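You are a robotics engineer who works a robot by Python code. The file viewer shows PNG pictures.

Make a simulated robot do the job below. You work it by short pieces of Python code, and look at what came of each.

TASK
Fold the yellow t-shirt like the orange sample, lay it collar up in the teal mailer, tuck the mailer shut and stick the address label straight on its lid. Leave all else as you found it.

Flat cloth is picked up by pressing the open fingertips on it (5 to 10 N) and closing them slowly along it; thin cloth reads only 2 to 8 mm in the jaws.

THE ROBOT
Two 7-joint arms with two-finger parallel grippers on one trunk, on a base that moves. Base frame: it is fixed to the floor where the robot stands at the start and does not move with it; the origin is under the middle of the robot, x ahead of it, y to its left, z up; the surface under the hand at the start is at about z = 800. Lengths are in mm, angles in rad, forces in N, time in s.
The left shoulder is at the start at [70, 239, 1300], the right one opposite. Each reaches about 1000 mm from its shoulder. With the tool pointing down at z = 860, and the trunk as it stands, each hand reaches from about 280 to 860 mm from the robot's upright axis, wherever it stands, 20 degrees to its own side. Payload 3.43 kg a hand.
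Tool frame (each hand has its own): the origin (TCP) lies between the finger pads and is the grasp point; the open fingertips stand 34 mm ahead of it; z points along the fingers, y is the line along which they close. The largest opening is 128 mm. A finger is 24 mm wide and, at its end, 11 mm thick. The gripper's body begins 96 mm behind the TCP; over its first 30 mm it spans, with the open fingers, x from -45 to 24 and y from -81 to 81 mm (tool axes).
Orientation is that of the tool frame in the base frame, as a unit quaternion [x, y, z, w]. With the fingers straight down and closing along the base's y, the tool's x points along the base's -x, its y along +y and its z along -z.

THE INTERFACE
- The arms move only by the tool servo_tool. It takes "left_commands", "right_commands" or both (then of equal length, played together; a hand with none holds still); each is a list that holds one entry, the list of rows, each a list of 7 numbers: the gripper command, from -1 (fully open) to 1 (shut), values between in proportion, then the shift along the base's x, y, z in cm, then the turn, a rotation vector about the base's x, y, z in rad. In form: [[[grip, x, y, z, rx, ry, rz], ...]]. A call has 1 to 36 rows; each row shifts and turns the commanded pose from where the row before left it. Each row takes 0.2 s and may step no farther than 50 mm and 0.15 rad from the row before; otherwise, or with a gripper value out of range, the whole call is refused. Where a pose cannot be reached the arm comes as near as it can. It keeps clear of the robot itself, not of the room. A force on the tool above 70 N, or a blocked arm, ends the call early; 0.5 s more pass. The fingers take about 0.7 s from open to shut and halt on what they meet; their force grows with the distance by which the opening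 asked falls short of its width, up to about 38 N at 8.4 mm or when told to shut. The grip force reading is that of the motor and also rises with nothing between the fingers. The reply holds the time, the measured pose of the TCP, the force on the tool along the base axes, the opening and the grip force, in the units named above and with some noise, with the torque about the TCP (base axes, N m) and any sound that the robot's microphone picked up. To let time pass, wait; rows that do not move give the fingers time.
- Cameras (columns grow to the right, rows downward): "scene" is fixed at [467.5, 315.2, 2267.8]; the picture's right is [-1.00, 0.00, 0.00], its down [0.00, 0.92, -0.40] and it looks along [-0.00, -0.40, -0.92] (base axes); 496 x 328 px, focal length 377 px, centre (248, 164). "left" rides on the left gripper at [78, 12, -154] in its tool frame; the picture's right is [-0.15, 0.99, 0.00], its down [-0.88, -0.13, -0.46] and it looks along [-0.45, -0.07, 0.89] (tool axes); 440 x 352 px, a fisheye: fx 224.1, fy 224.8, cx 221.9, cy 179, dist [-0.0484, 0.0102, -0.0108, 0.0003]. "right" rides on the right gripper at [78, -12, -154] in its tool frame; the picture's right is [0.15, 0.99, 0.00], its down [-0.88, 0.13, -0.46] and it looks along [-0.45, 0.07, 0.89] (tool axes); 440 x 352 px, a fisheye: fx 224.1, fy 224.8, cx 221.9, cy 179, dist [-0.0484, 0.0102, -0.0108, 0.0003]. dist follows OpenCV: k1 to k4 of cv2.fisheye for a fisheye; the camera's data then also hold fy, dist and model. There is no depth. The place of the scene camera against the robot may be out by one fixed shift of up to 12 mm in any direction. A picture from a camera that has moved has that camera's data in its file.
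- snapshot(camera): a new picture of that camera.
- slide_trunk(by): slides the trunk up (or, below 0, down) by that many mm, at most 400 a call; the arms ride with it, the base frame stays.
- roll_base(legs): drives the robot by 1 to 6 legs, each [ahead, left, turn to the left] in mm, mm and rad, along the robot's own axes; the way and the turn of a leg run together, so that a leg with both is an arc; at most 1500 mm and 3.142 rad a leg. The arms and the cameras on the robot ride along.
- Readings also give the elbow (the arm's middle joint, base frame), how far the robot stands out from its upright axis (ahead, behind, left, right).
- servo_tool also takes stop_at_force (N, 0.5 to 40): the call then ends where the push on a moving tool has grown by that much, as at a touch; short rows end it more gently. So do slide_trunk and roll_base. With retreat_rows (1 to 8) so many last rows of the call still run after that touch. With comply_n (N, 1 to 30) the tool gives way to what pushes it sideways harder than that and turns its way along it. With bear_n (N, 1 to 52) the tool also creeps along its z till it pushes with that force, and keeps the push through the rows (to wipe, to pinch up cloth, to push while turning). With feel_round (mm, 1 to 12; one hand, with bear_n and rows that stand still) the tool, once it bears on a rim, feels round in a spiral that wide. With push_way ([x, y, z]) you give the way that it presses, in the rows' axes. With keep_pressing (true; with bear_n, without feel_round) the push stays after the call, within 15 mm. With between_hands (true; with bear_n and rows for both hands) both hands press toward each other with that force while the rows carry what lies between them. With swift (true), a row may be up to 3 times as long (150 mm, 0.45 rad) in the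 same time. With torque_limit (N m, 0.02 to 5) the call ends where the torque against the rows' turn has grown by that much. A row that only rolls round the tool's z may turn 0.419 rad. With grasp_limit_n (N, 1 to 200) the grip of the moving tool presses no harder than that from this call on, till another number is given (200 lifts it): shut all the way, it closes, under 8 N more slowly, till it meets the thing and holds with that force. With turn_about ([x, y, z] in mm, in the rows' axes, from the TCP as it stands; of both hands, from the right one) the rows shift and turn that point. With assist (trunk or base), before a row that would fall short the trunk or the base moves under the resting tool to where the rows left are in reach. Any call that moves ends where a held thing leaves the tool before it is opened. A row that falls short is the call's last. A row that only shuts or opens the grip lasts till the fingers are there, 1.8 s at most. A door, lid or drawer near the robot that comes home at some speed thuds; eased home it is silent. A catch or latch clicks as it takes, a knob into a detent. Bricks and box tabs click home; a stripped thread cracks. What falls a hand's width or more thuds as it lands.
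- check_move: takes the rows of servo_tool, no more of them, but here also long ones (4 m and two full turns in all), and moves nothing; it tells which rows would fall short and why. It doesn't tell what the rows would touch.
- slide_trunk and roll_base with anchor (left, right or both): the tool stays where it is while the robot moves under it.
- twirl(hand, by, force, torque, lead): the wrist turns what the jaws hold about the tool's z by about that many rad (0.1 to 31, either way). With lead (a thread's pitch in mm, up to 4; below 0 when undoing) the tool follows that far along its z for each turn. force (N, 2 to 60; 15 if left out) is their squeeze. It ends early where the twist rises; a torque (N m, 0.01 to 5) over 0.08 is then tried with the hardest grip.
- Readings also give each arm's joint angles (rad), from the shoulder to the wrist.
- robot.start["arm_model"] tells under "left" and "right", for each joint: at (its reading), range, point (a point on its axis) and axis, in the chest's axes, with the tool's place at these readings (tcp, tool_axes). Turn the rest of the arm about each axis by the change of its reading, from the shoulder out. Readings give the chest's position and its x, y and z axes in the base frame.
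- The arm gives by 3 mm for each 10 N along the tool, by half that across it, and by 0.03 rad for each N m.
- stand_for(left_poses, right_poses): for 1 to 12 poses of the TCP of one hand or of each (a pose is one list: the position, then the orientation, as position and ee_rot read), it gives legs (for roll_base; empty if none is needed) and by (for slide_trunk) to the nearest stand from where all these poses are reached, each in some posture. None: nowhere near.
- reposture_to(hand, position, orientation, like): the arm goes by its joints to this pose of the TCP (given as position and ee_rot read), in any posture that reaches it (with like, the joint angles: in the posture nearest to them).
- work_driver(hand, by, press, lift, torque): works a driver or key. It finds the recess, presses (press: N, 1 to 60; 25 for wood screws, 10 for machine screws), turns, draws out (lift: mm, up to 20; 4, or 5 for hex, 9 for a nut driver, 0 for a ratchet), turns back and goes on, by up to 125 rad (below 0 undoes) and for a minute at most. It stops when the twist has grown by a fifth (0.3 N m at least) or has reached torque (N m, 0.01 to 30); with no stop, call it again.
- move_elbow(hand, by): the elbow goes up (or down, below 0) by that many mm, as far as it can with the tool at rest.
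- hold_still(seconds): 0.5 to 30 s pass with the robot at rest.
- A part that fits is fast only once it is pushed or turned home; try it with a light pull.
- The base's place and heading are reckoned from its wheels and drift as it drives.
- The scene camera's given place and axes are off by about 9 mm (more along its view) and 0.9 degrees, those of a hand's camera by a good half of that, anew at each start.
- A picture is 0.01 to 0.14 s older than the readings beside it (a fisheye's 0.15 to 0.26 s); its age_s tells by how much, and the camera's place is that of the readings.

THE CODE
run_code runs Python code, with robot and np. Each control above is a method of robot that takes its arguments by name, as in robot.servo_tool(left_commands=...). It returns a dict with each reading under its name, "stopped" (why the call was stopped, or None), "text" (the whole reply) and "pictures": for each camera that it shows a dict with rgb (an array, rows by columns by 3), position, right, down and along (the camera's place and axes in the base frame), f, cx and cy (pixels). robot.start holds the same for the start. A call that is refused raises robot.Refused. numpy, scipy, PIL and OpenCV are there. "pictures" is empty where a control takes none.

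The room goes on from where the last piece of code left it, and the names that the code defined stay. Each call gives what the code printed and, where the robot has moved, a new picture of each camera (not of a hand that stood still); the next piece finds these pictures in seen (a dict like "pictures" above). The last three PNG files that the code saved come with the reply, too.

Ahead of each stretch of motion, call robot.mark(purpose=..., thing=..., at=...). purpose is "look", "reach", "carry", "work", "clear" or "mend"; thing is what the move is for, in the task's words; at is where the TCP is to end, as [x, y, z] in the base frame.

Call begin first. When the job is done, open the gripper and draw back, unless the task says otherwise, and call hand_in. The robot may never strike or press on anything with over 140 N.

Request:
begin()

```text
The code runs in /workdir/runs/start0.
time: 0.0
left_position: [659.9, 35.9, 1070.2]
left_ee_rot: [0.001, 1.0, 0.001, -0.001]
left_force: [0.0, 0.0, 0.0]
left_wrist_torque: [0.0, 0.0, 0.0]
left_opening: 128.1
left_finger_force: 0.0
left_joint angles: [1.546, 0.293, -1.506, 1.45, -1.602, 1.625, -1.988]
left_elbow: [489.0, 332.0, 1292.0]
right_position: [511.9, -510.3, 1105.6]
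right_ee_rot: [0.0, 1.0, 0.001, 0.0]
right_force: [0.0, 0.0, 0.0]
right_wrist_torque: [0.0, 0.0, 0.0]
right_opening: 128.1
right_finger_force: 0.1
right_joint angles: [-0.506, 2.162, 0.161, 1.861, 2.0, -1.058, 0.379]
right_elbow: [216.0, -592.0, 1497.0]
trunk travel left (down, up): [-780.0, 160.0]
robot x, y, heading: [-1.6, 1.5, 0.005]
stands out: [710.0, 300.0, 400.0, 680.0]
chest position: [5.3, -2.1, 1299.2]
chest axes: [[1.0, 0.0, -0.0041], [0.0, 1.0, 0.0016], [0.0041, -0.0016, 1.0]]
at 0 s; pictures: scene, right, left
```

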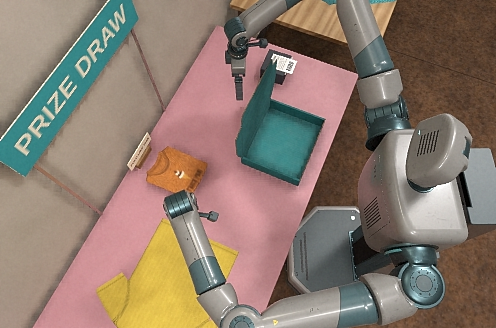

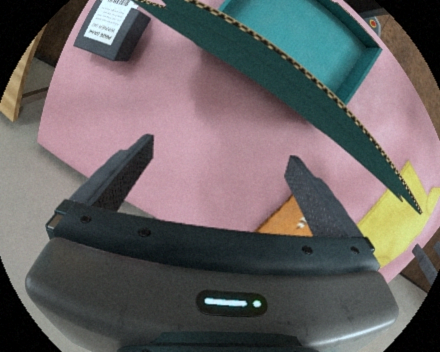

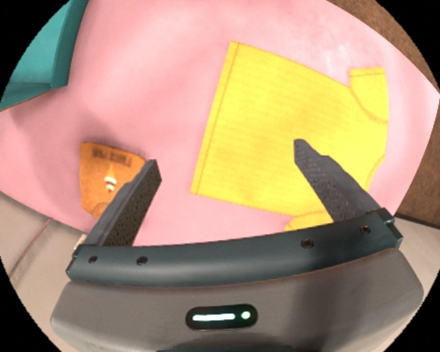

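```python
import numpy as np, cv2
from PIL import Image
st=robot.start
print(st.keys())
for k,p in st['pictures'].items():
    print(k,{a:(b if a!='rgb' else b.shape) for a,b in p.items()})
def up(rgb,name,s=3,box=None):
    if box: 
        x0,y0,x1,y1=box; rgb=rgb[y0:y1,x0:x1]
    im=cv2.resize(np.ascontiguousarray(rgb),None,fx=s,fy=s,interpolation=cv2.INTER_CUBIC)
    Image.fromarray(im).save(name)
up(st['pictures']['scene']['rgb'],'scene.png',3)
up(st['pictures']['left']['rgb'],'left.png',3)
up(st['pictures']['right']['rgb'],'right.png',3)
print(st['arm_model'])
```

```text
dict_keys(['stopped', 'text', 'time', 'left_position', 'left_ee_rot', 'left_force', 'left_wrist_torque', 'left_opening', 'left_finger_force', 'left_joint angles', 'left_elbow', 'right_position', 'right_ee_rot', 'right_force', 'right_wrist_torque', 'right_opening', 'right_finger_force', 'right_joint angles', 'right_elbow', 'trunk travel left (down, up)', 'robot x, y, heading', 'stands out', 'chest position', 'chest axes', 'pictures', 'arm_model'])
scene {'position': array([ 467.5,  315.2, 2267.8]), 'right': array([-1.    ,  0.0018,  0.    ]), 'down': array([ 0.0016,  0.9168, -0.3992]), 'along': array([-7.000e-04, -3.992e-01, -9.168e-01]), 'f': 376.6, 'cx': 248.0, 'cy': 164.0, 'age_s': 0.016, 'rgb': (328, 496, 3)}
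right {'position': array([ 434.1, -522. , 1259.5]), 'right': array([-0.1471,  0.9891,  0.0026]), 'down': array([0.8813, 0.1299, 0.4543]), 'along': array([ 0.449 ,  0.0691, -0.8909]), 'f': 224.1, 'cx': 221.9, 'cy': 179.0, 'fy': 224.8, 'dist': array([-0.0484,  0.0102, -0.0108,  0.0003]), 'model': 'fisheye', 'age_s': 0.154, 'rgb': (352, 440, 3)}
left {'position': array([ 582.5,   46.8, 1222.5]), 'right': array([0.1466, 0.9891, 0.0015]), 'down': array([ 0.882 , -0.1315,  0.4527]), 'along': array([ 0.448 , -0.065 , -0.8917]), 'f': 224.1, 'cx': 221.9, 'cy': 179.0, 'fy': 224.8, 'dist': array([-0.0484,  0.0102, -0.0108,  0.0003]), 'model': 'fisheye', 'age_s': 0.166, 'rgb': (352, 440, 3)}
{'left': {'at': [1.54706, 0.29322, -1.50604, 1.45037, -1.60256, 1.62403, -1.98741], 'range': [[-1.15192, 2.96706], [-0.40143, 2.56563], [-2.56563, 2.56563], [0.03491, 2.51327], [-2.86234, 2.86234], [-2.00713, 2.00713], [-3.00197, 3.00197]], 'point': [[64.7, 165.4, 0.4], [64.7, 241.5, 0.2], [187.7, 278.7, -2.2], [484.2, 334.2, -6.0], [557.4, 248.9, -0.7], [649.6, 39.8, 12.5], [649.9, 39.7, -42.5]], 'axis': [[0.0, -1.0, 0.0016], [0.0197, 0.0016, 0.9998], [-0.9571, -0.2891, 0.0193], [-0.001, -0.0635, -0.998], [-0.4026, 0.9136, -0.0577], [0.915, 0.4035, 0.0053], [-0.0067, 0.0019, 1.0]], 'slides': [False, False, False, False, False, False, False], 'tcp': [651.1, 39.3, -223.5], 'tool_axes': [[-1.0, 0.0012, -0.0067], [0.0012, 1.0, -0.0019], [0.0067, -0.0019, -1.0]]}, 'right': {'at': [-0.5058, 2.16299, 0.16005, 1.8607, 1.99945, -1.05837, 0.37909], 'range': [[-1.15192, 2.96706], [-0.40143, 2.56563], [-2.56563, 2.56563], [0.03491, 2.51327], [-2.86234, 2.86234], [-2.00713, 2.00713], [-3.00197, 3.00197]], 'point': [[64.7, -161.2, 0.9], [64.7, -237.4, 1.0], [99.2, -343.9, 64.1], [210.0, -589.6, 199.5], [314.7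, -580.1, 159.3], [500.9, -506.4, 48.5], [501.4, -506.5, -6.5]], 'axis': [[0.0, -1.0, 0.0016], [-0.8768, 0.0008, 0.4809], [0.2684, -0.8289, 0.4907], [0.2543, 0.5523, 0.7939], [0.8136, 0.3216, -0.4843], [0.3699, -0.9291, 0.0044], [0.008, -0.0015, -1.0]], 'slides': [False, False, False, False, False, False, False], 'tcp': [502.8, -506.8, -187.5], 'tool_axes': [[-1.0, 0.0002, -0.008], [0.0002, 1.0, -0.0015], [0.008, -0.0015, -1.0]]}}
at 0 s; pictures: scene.png, left.png, right.png
```

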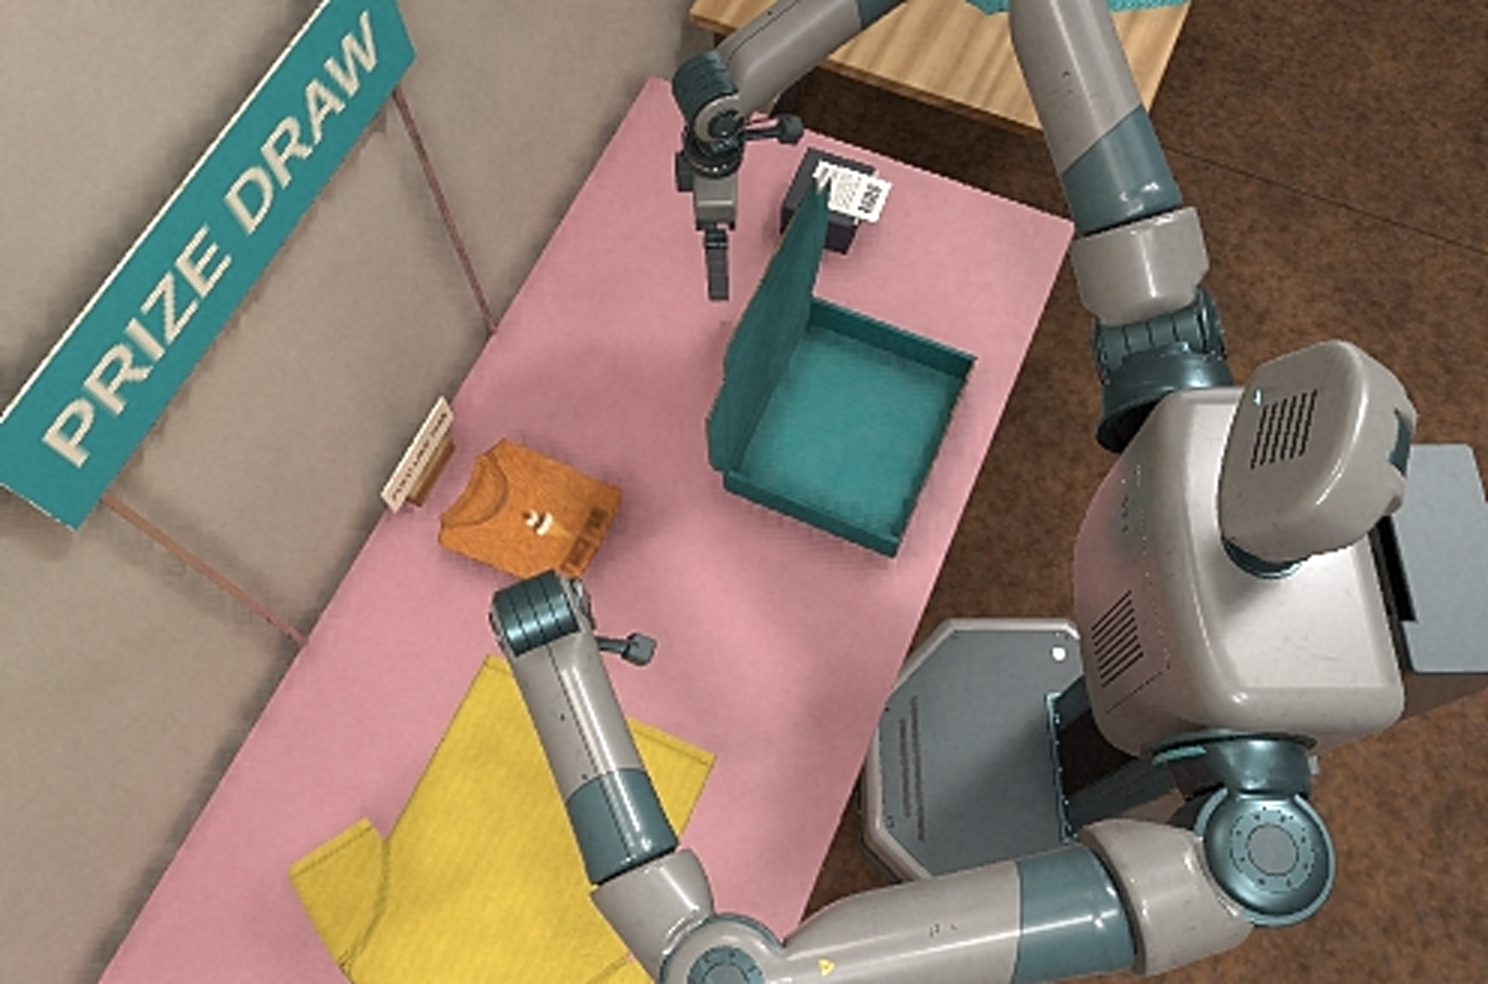

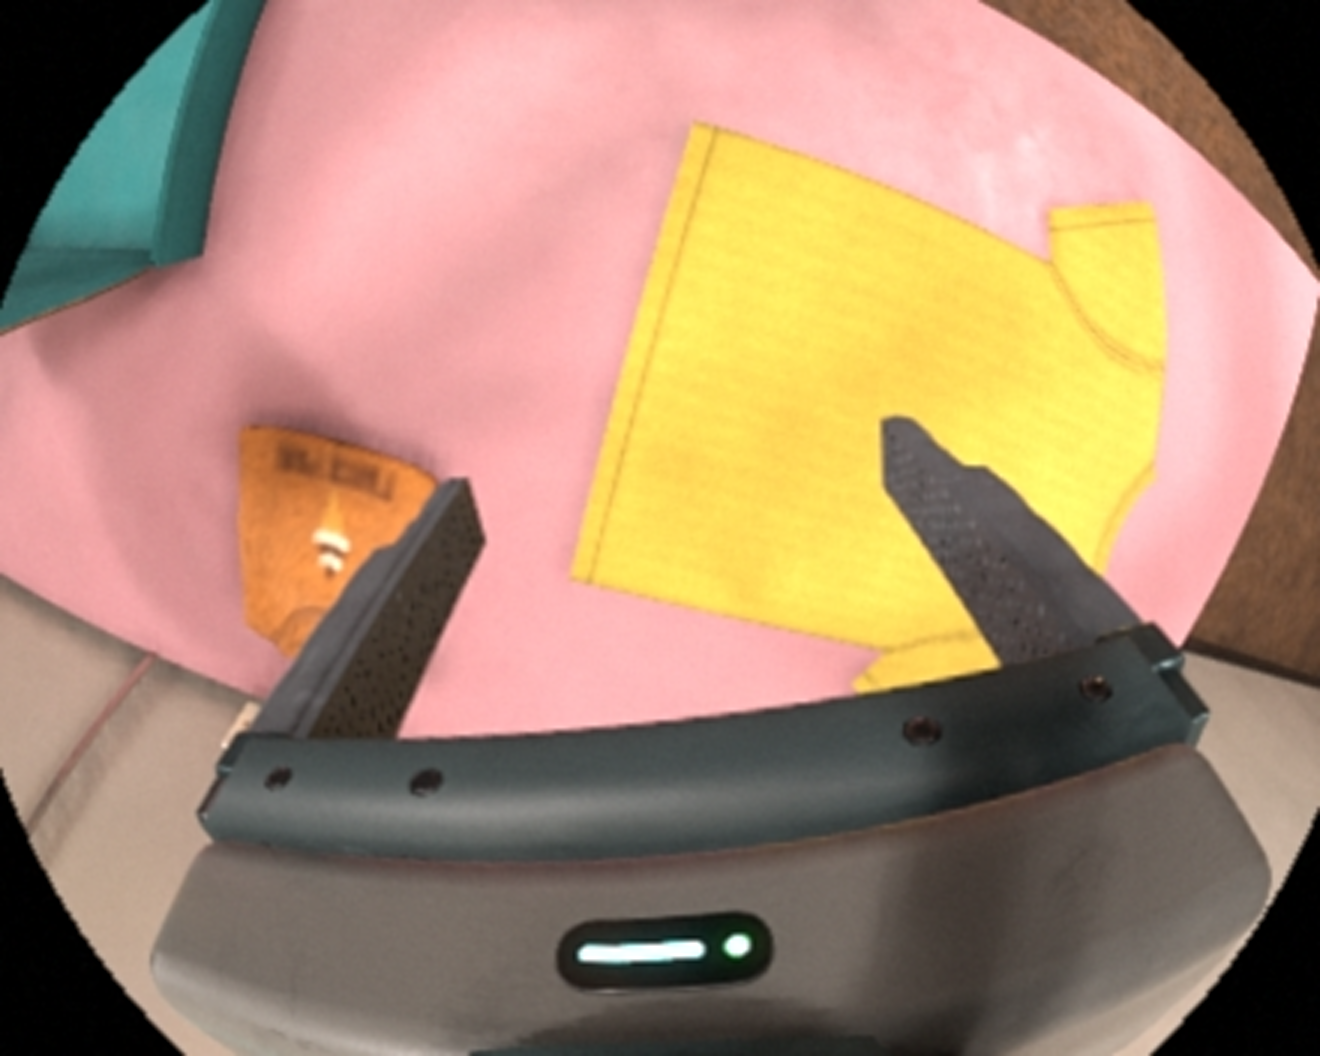

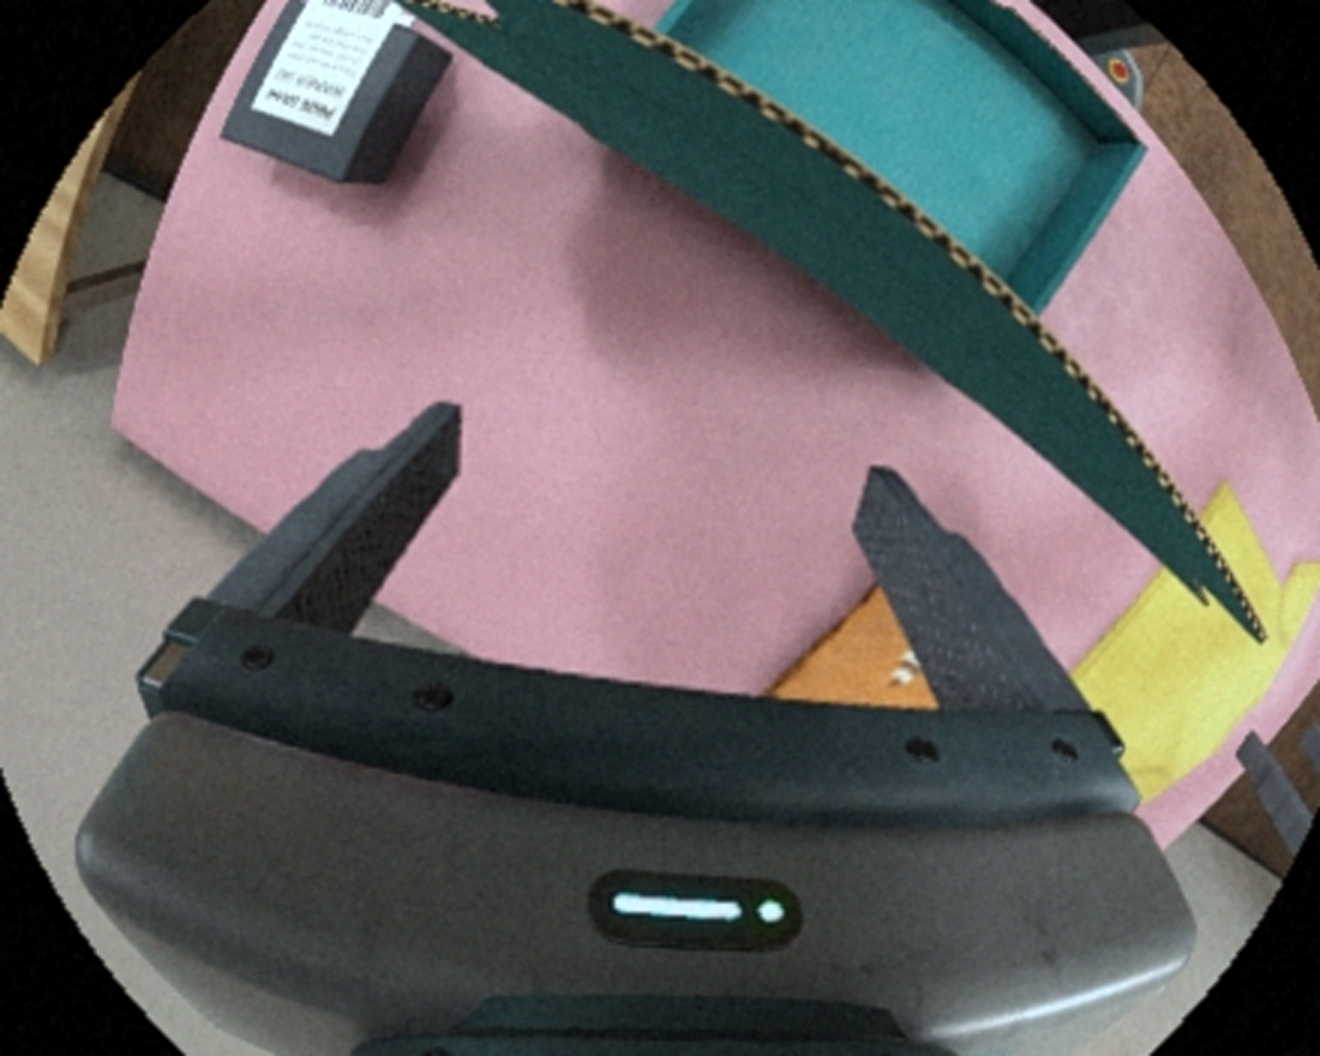

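```python
from scipy.spatial.transform import Rotation as Rot
def proj(p,P):
    P=np.asarray(P,float); d=P-p['position']
    x=d@p['right']; y=d@p['down']; z=d@p['along']
    if p.get('model')=='fisheye':
        r=np.hypot(x,y); th=np.arctan2(r,z); k=p['dist']
        td=th*(1+k[0]*th**2+k[1]*th**4+k[2]*th**6+k[3]*th**8)
        s=td/np.maximum(r,1e-9)
        u=p['cx']+p['f']*x*s; v=p['cy']+p['fy']*y*s
        u=np.where(th>1.35,-1e4,u)
        return np.stack([u,v],-1)
    return np.stack([p['cx']+p['f']*x/z,p['cy']+p['f']*y/z],-1)
def ray(p,u,v):
    if p.get('model')=='fisheye':
        a=(u-p['cx'])/p['f']; b=(v-p['cy'])/p['fy']; td=np.hypot(a,b); k=p['dist']; th=td
        for i in range(30):
            th=td/(1+k[0]*th**2+k[1]*th**4+k[2]*th**6+k[3]*th**8)
        s=np.sin(th)/max(td,1e-9)
        d=a*s*p['right']+b*s*p['down']+np.cos(th)*p['along']
    else:
        d=(u-p['cx'])/p['f']*p['right']+(v-p['cy'])/p['f']*p['down']+p['along']
    return d/np.linalg.norm(d)
def onz(p,u,v,z=800):
    d=ray(p,u,v); t=(z-p['position'][2])/d[2]; return p['position']+t*d
def tri(obs):
    A=np.zeros((3,3));b=np.zeros(3)
    for p,u,v in obs:
        d=ray(p,u,v); M=np.eye(3)-np.outer(d,d); A+=M; b+=M@p['position']
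    X=np.linalg.solve(A,b)
    res=[np.round(proj(p,X)-[u,v],1) for p,u,v in obs]
    return X,res
def snap(cam,n=6):
    ims=[]
    for i in range(n):
        r=robot.snapshot(camera=cam); p=r['pictures'][cam]; ims.append(p['rgb'].astype(float))
    p=dict(p); p['rgb']=np.clip(np.mean(ims,0),0,255).astype(np.uint8); return p
def ortho(p,name,x0,x1,y0,y1,z=800,s=1.0,grid=50,frame=None,pts=None):
    # picture: up = +x, left = +y (in the given frame)
    xs=x1-np.arange(int((x1-x0)*s))/s; ys=y1-np.arange(int((y1-y0)*s))/s
    X,Y=np.meshgrid(xs,ys,indexing='ij'); P=np.stack([X,Y,np.full_like(X,z)],-1)
    if frame is not None:
        o,a=frame; c,sn=np.cos(a),np.sin(a)
        P=np.stack([o[0]+c*X-sn*Y,o[1]+sn*X+c*Y,np.full_like(X,z)],-1)
    uv=proj(p,P).astype(np.float32)
    im=cv2.remap(np.ascontiguousarray(p['rgb']),uv[...,0],uv[...,1],cv2.INTER_CUBIC)
    if grid:
        ov=im.copy()
        for x in np.arange(np.ceil(x0/grid)*grid,x1,grid):
            r=int(round((x1-x)*s)); cv2.line(ov,(0,r),(im.shape[1],r),(0,0,255),1); cv2.putText(im,str(int(x)),(2,r-2),0,0.45,(255,255,255),1);cv2.putText(ov,str(int(x)),(2,r-2),0,0.45,(255,255,255),1)
        for y in np.arange(np.ceil(y0/grid)*grid,y1,grid):
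            c=int(round((y1-y)*s)); cv2.line(ov,(c,0),(c,im.shape[0]),(0,0,255),1); cv2.putText(im,str(int(y)),(c+2,12),0,0.45,(255,255,255),1);cv2.putText(ov,str(int(y)),(c+2,12),0,0.45,(255,255,255),1)
        im=cv2.addWeighted(im,0.75,ov,0.25,0)
    if pts is not None:
        for q in pts: cv2.circle(im,(int(round((y1-q[1])*s)),int(round((x1-q[0])*s))),3,(255,0,0),-1)
    if name: Image.fromarray(im).save(name)
    return im
S0=snap('scene',10); L0=snap('left',10); R0=snap('right',10)
ortho(S0,'o_scene.png',100,1100,-800,700,s=1)
ortho(L0,'o_left.png',200,1150,-350,850,s=1.1)
up(S0['rgb'],'scene_c.png',8,(120,110,230,210))
```

```text
at 0 s; pictures: o_scene.png, o_left.png, scene_c.png
```

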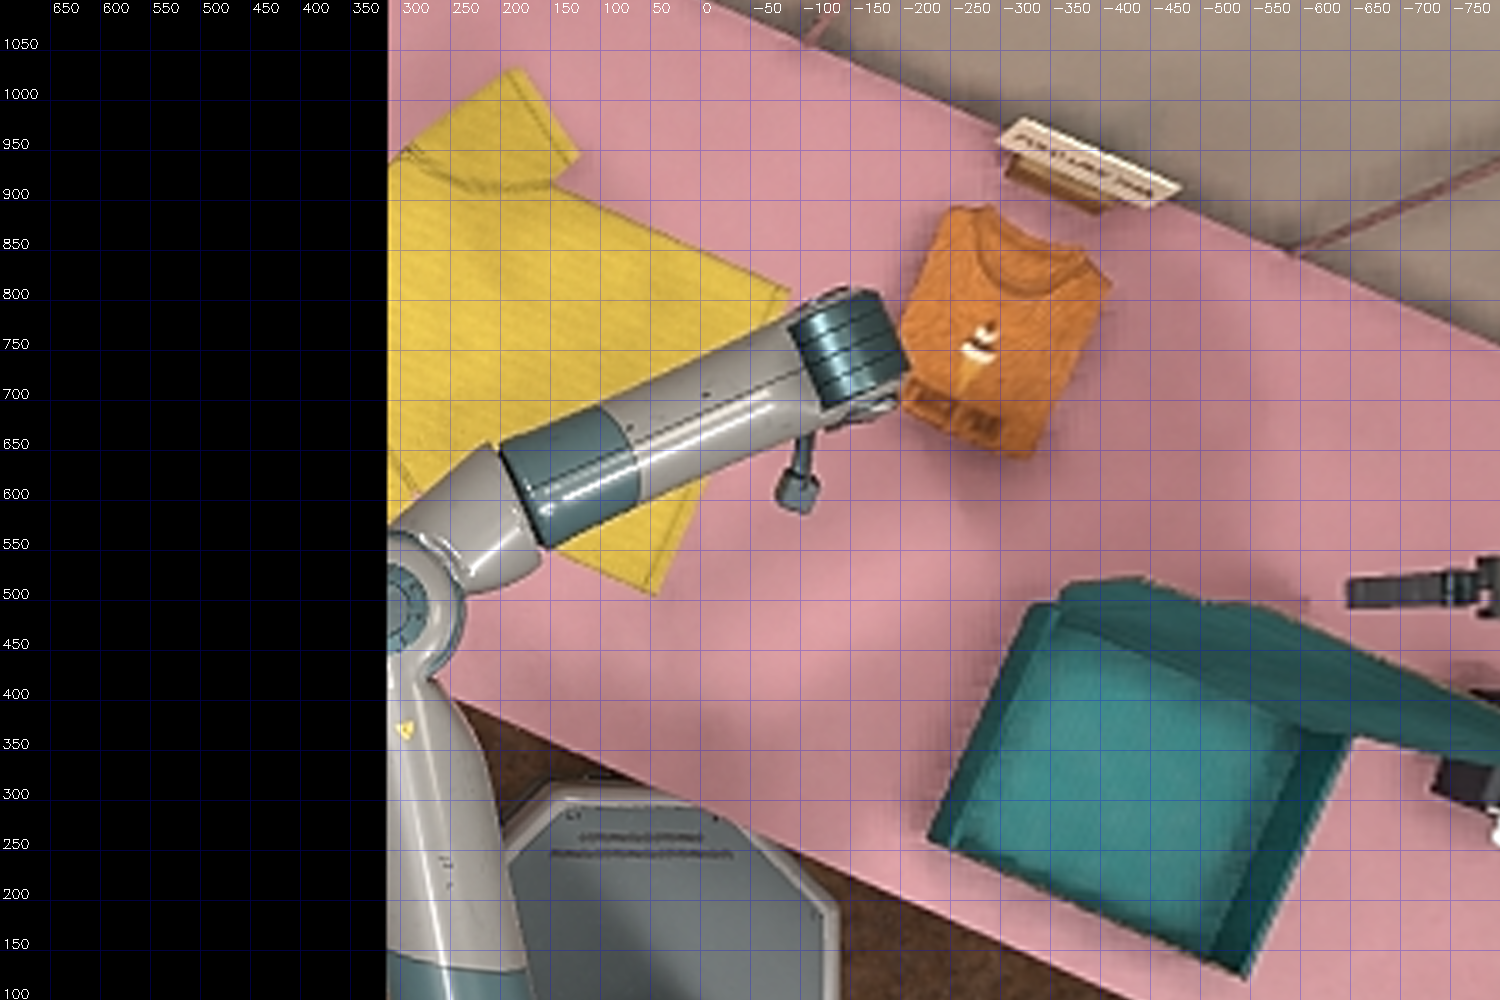

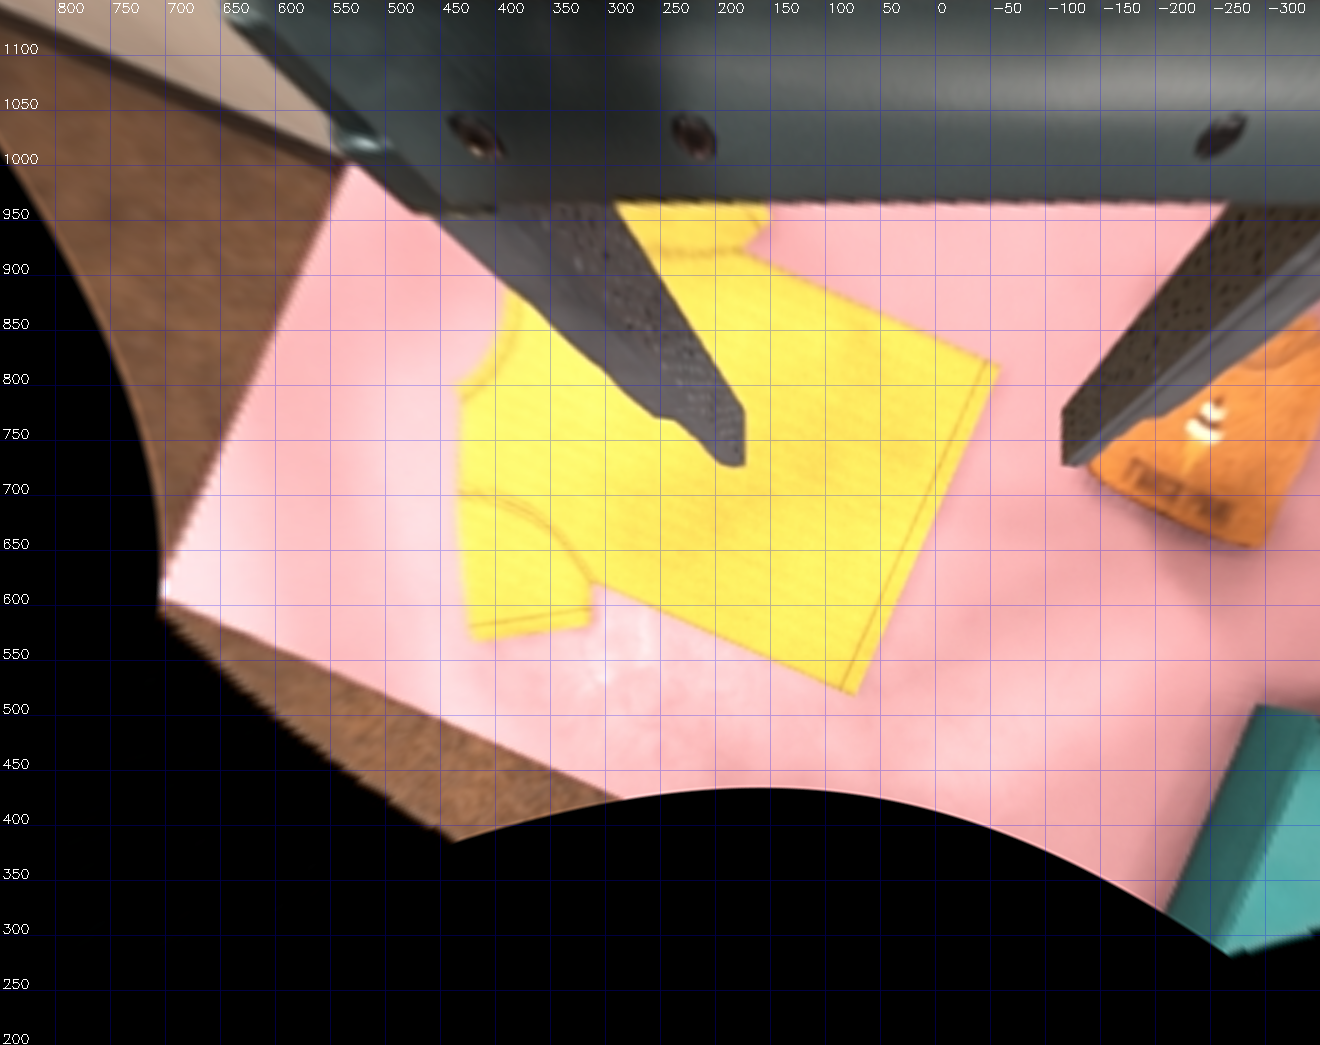

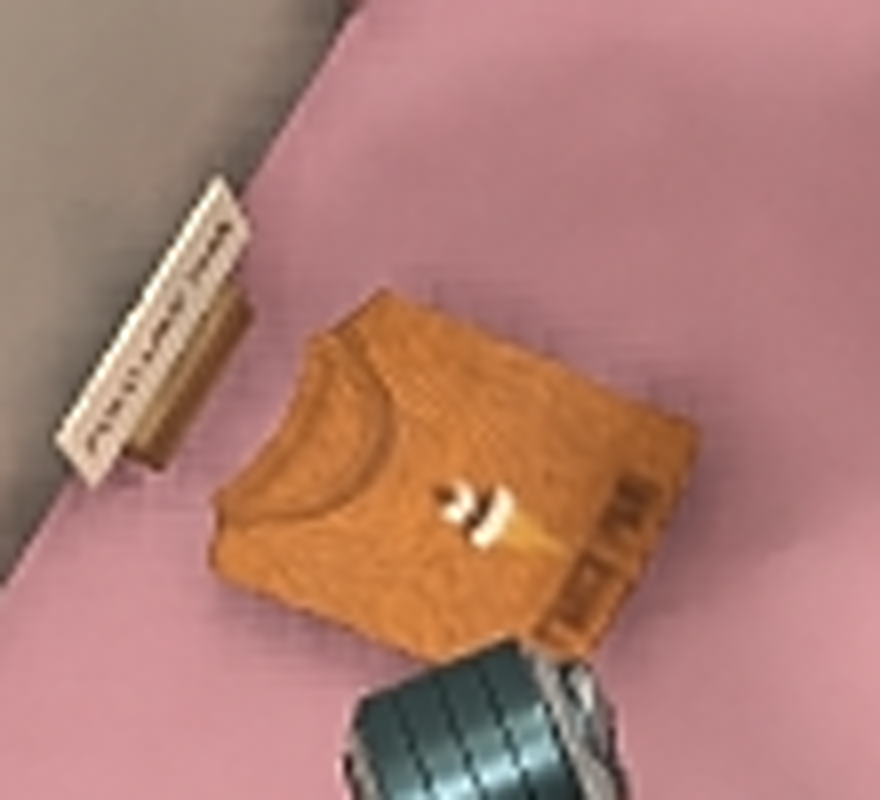

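```python
up(S0['rgb'],'a.png',8,(220,35,345,200))
up(R0['rgb'],'b.png',6,(50,0,260,130))
up(R0['rgb'],'c.png',5,(220,0,440,240))
```

```text
at 0 s; pictures: a.png, b.png, c.png
```

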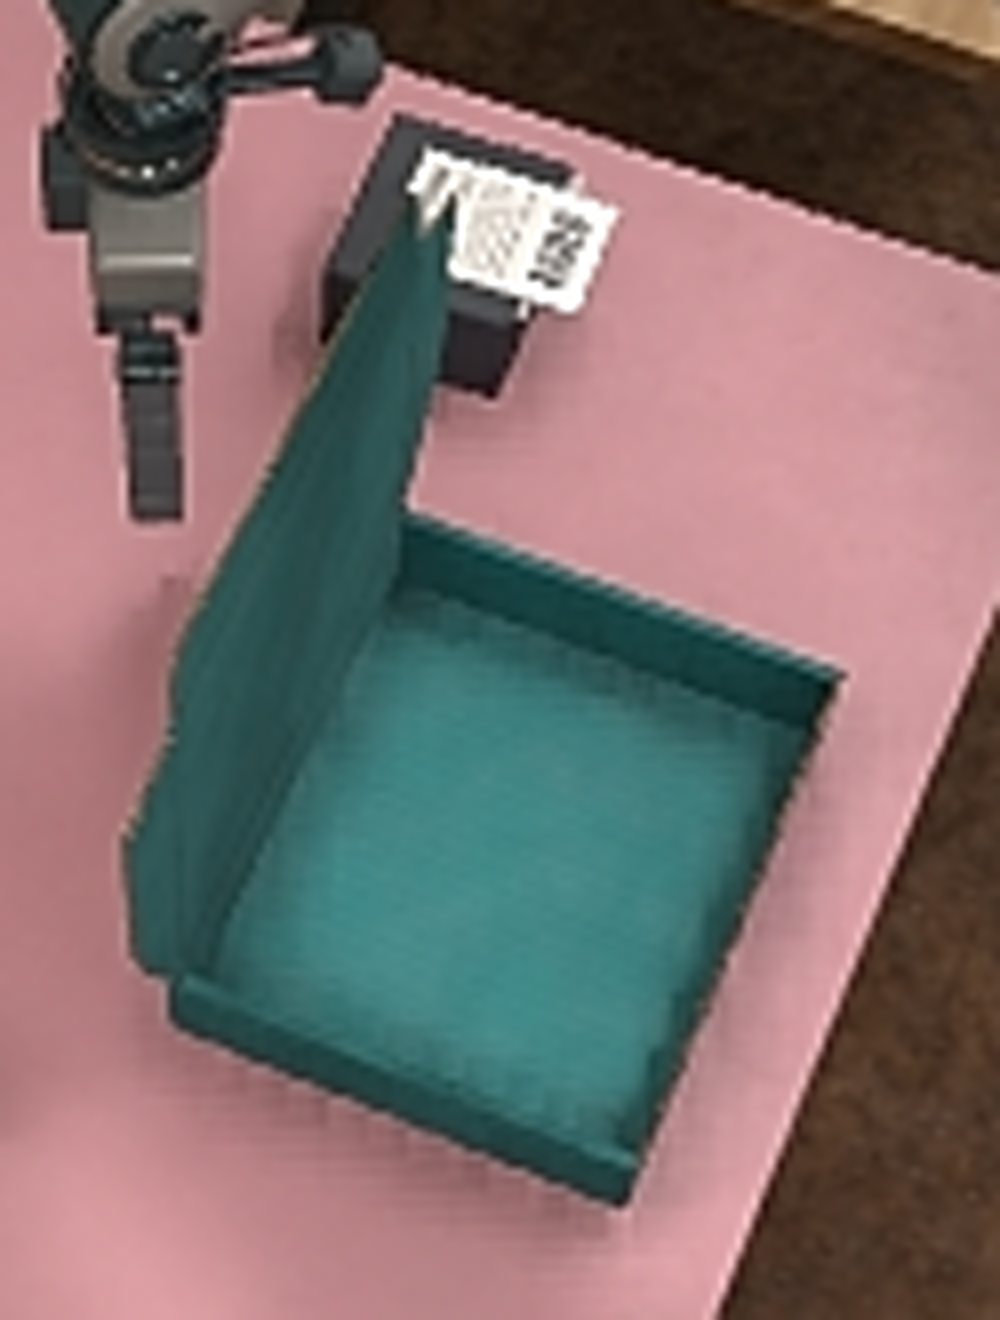

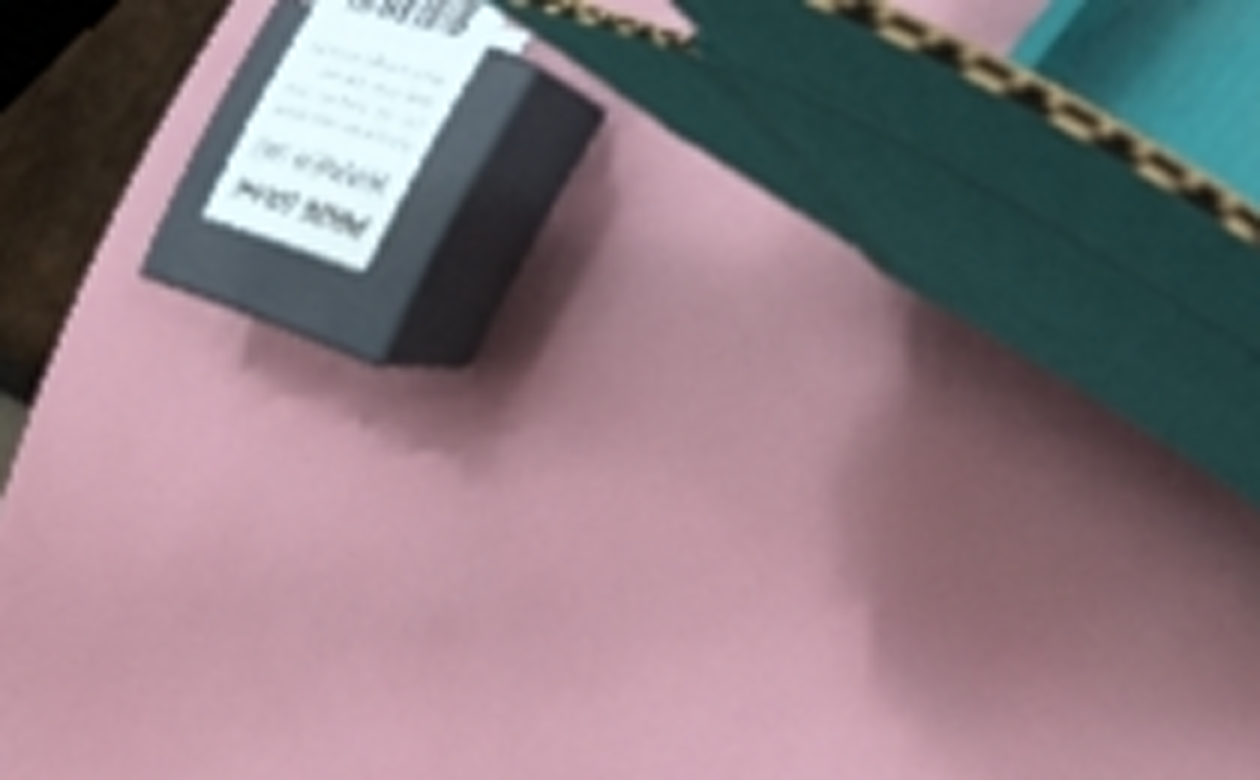

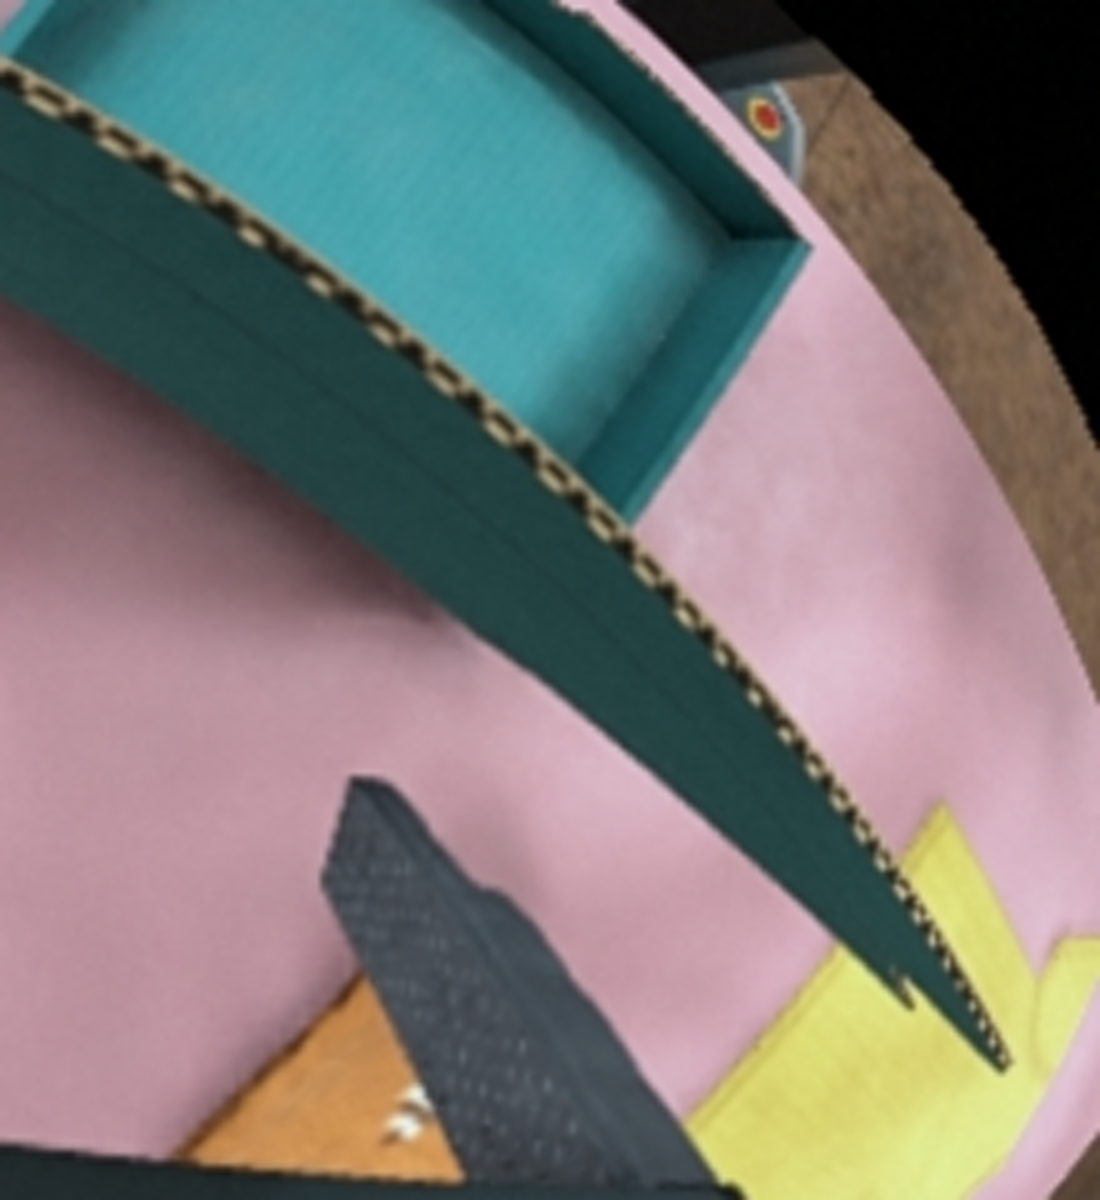

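```python
def crop(p,cs,name,h=14,s=10):
    tiles=[]
    for (u,v) in cs:
        u0,v0=int(round(u))-h,int(round(v))-h
        im=cv2.copyMakeBorder(p['rgb'],40,40,40,40,cv2.BORDER_CONSTANT)[v0+40:v0+40+2*h+1,u0+40:u0+40+2*h+1]
        im=cv2.resize(im,None,fx=s,fy=s,interpolation=cv2.INTER_CUBIC)
        c=(int((u-u0+0.5)*s),int((v-v0+0.5)*s))
        cv2.drawMarker(im,c,(255,0,0),cv2.MARKER_CROSS,14,1)
        cv2.putText(im,f"{u:.1f},{v:.1f}",(3,14),0,0.5,(255,255,255),1)
        tiles.append(im)
    n=5
    while len(tiles)%n: tiles.append(np.zeros_like(tiles[0]))
    out=np.vstack([np.hstack(tiles[i:i+n]) for i in range(0,len(tiles),n)])
    Image.fromarray(out).save(name)
f3=lambda x,y:((x+.5)/3-.5,(y+.5)/3-.5)
cs=[f3(716,755),f3(487,655),f3(385,843),f3(367,818),f3(290,870),f3(652,76),f3(1075,225),(299.6,180.2),(297.7,185.2),(325.3,119.2),(241.8,157.3),(241.1,162),(269,49),(260.2,67.5),(259.8,76.5)]
crop(S0,cs,'a.png')
cl=[f3(695,121),f3(571,577),f3(890,650),f3(853,686),f3(1052,263),f3(1050,209),f3(1154,202),f3(1155,462),f3(203,256),f3(152,265),f3(243,428),f3(1316,285),f3(458,478),f3(884,418),f3(484,540)]
crop(L0,cl,'b.png')
cr=[f3(1226,481),f3(1282,588),f3(1293,563),f3(113,428),(382,48.2),(365.6,47.2),(420.2,213.2),(401.6,200.6),(398.2,194.6),(73,44.8),(113.5,60),(127.5,60),(150.3,18.3),f3(460,403),f3(872,466)]
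crop(R0,cr,'c.png')
```

```text
at 0 s; pictures: a.png, b.png, c.png
```

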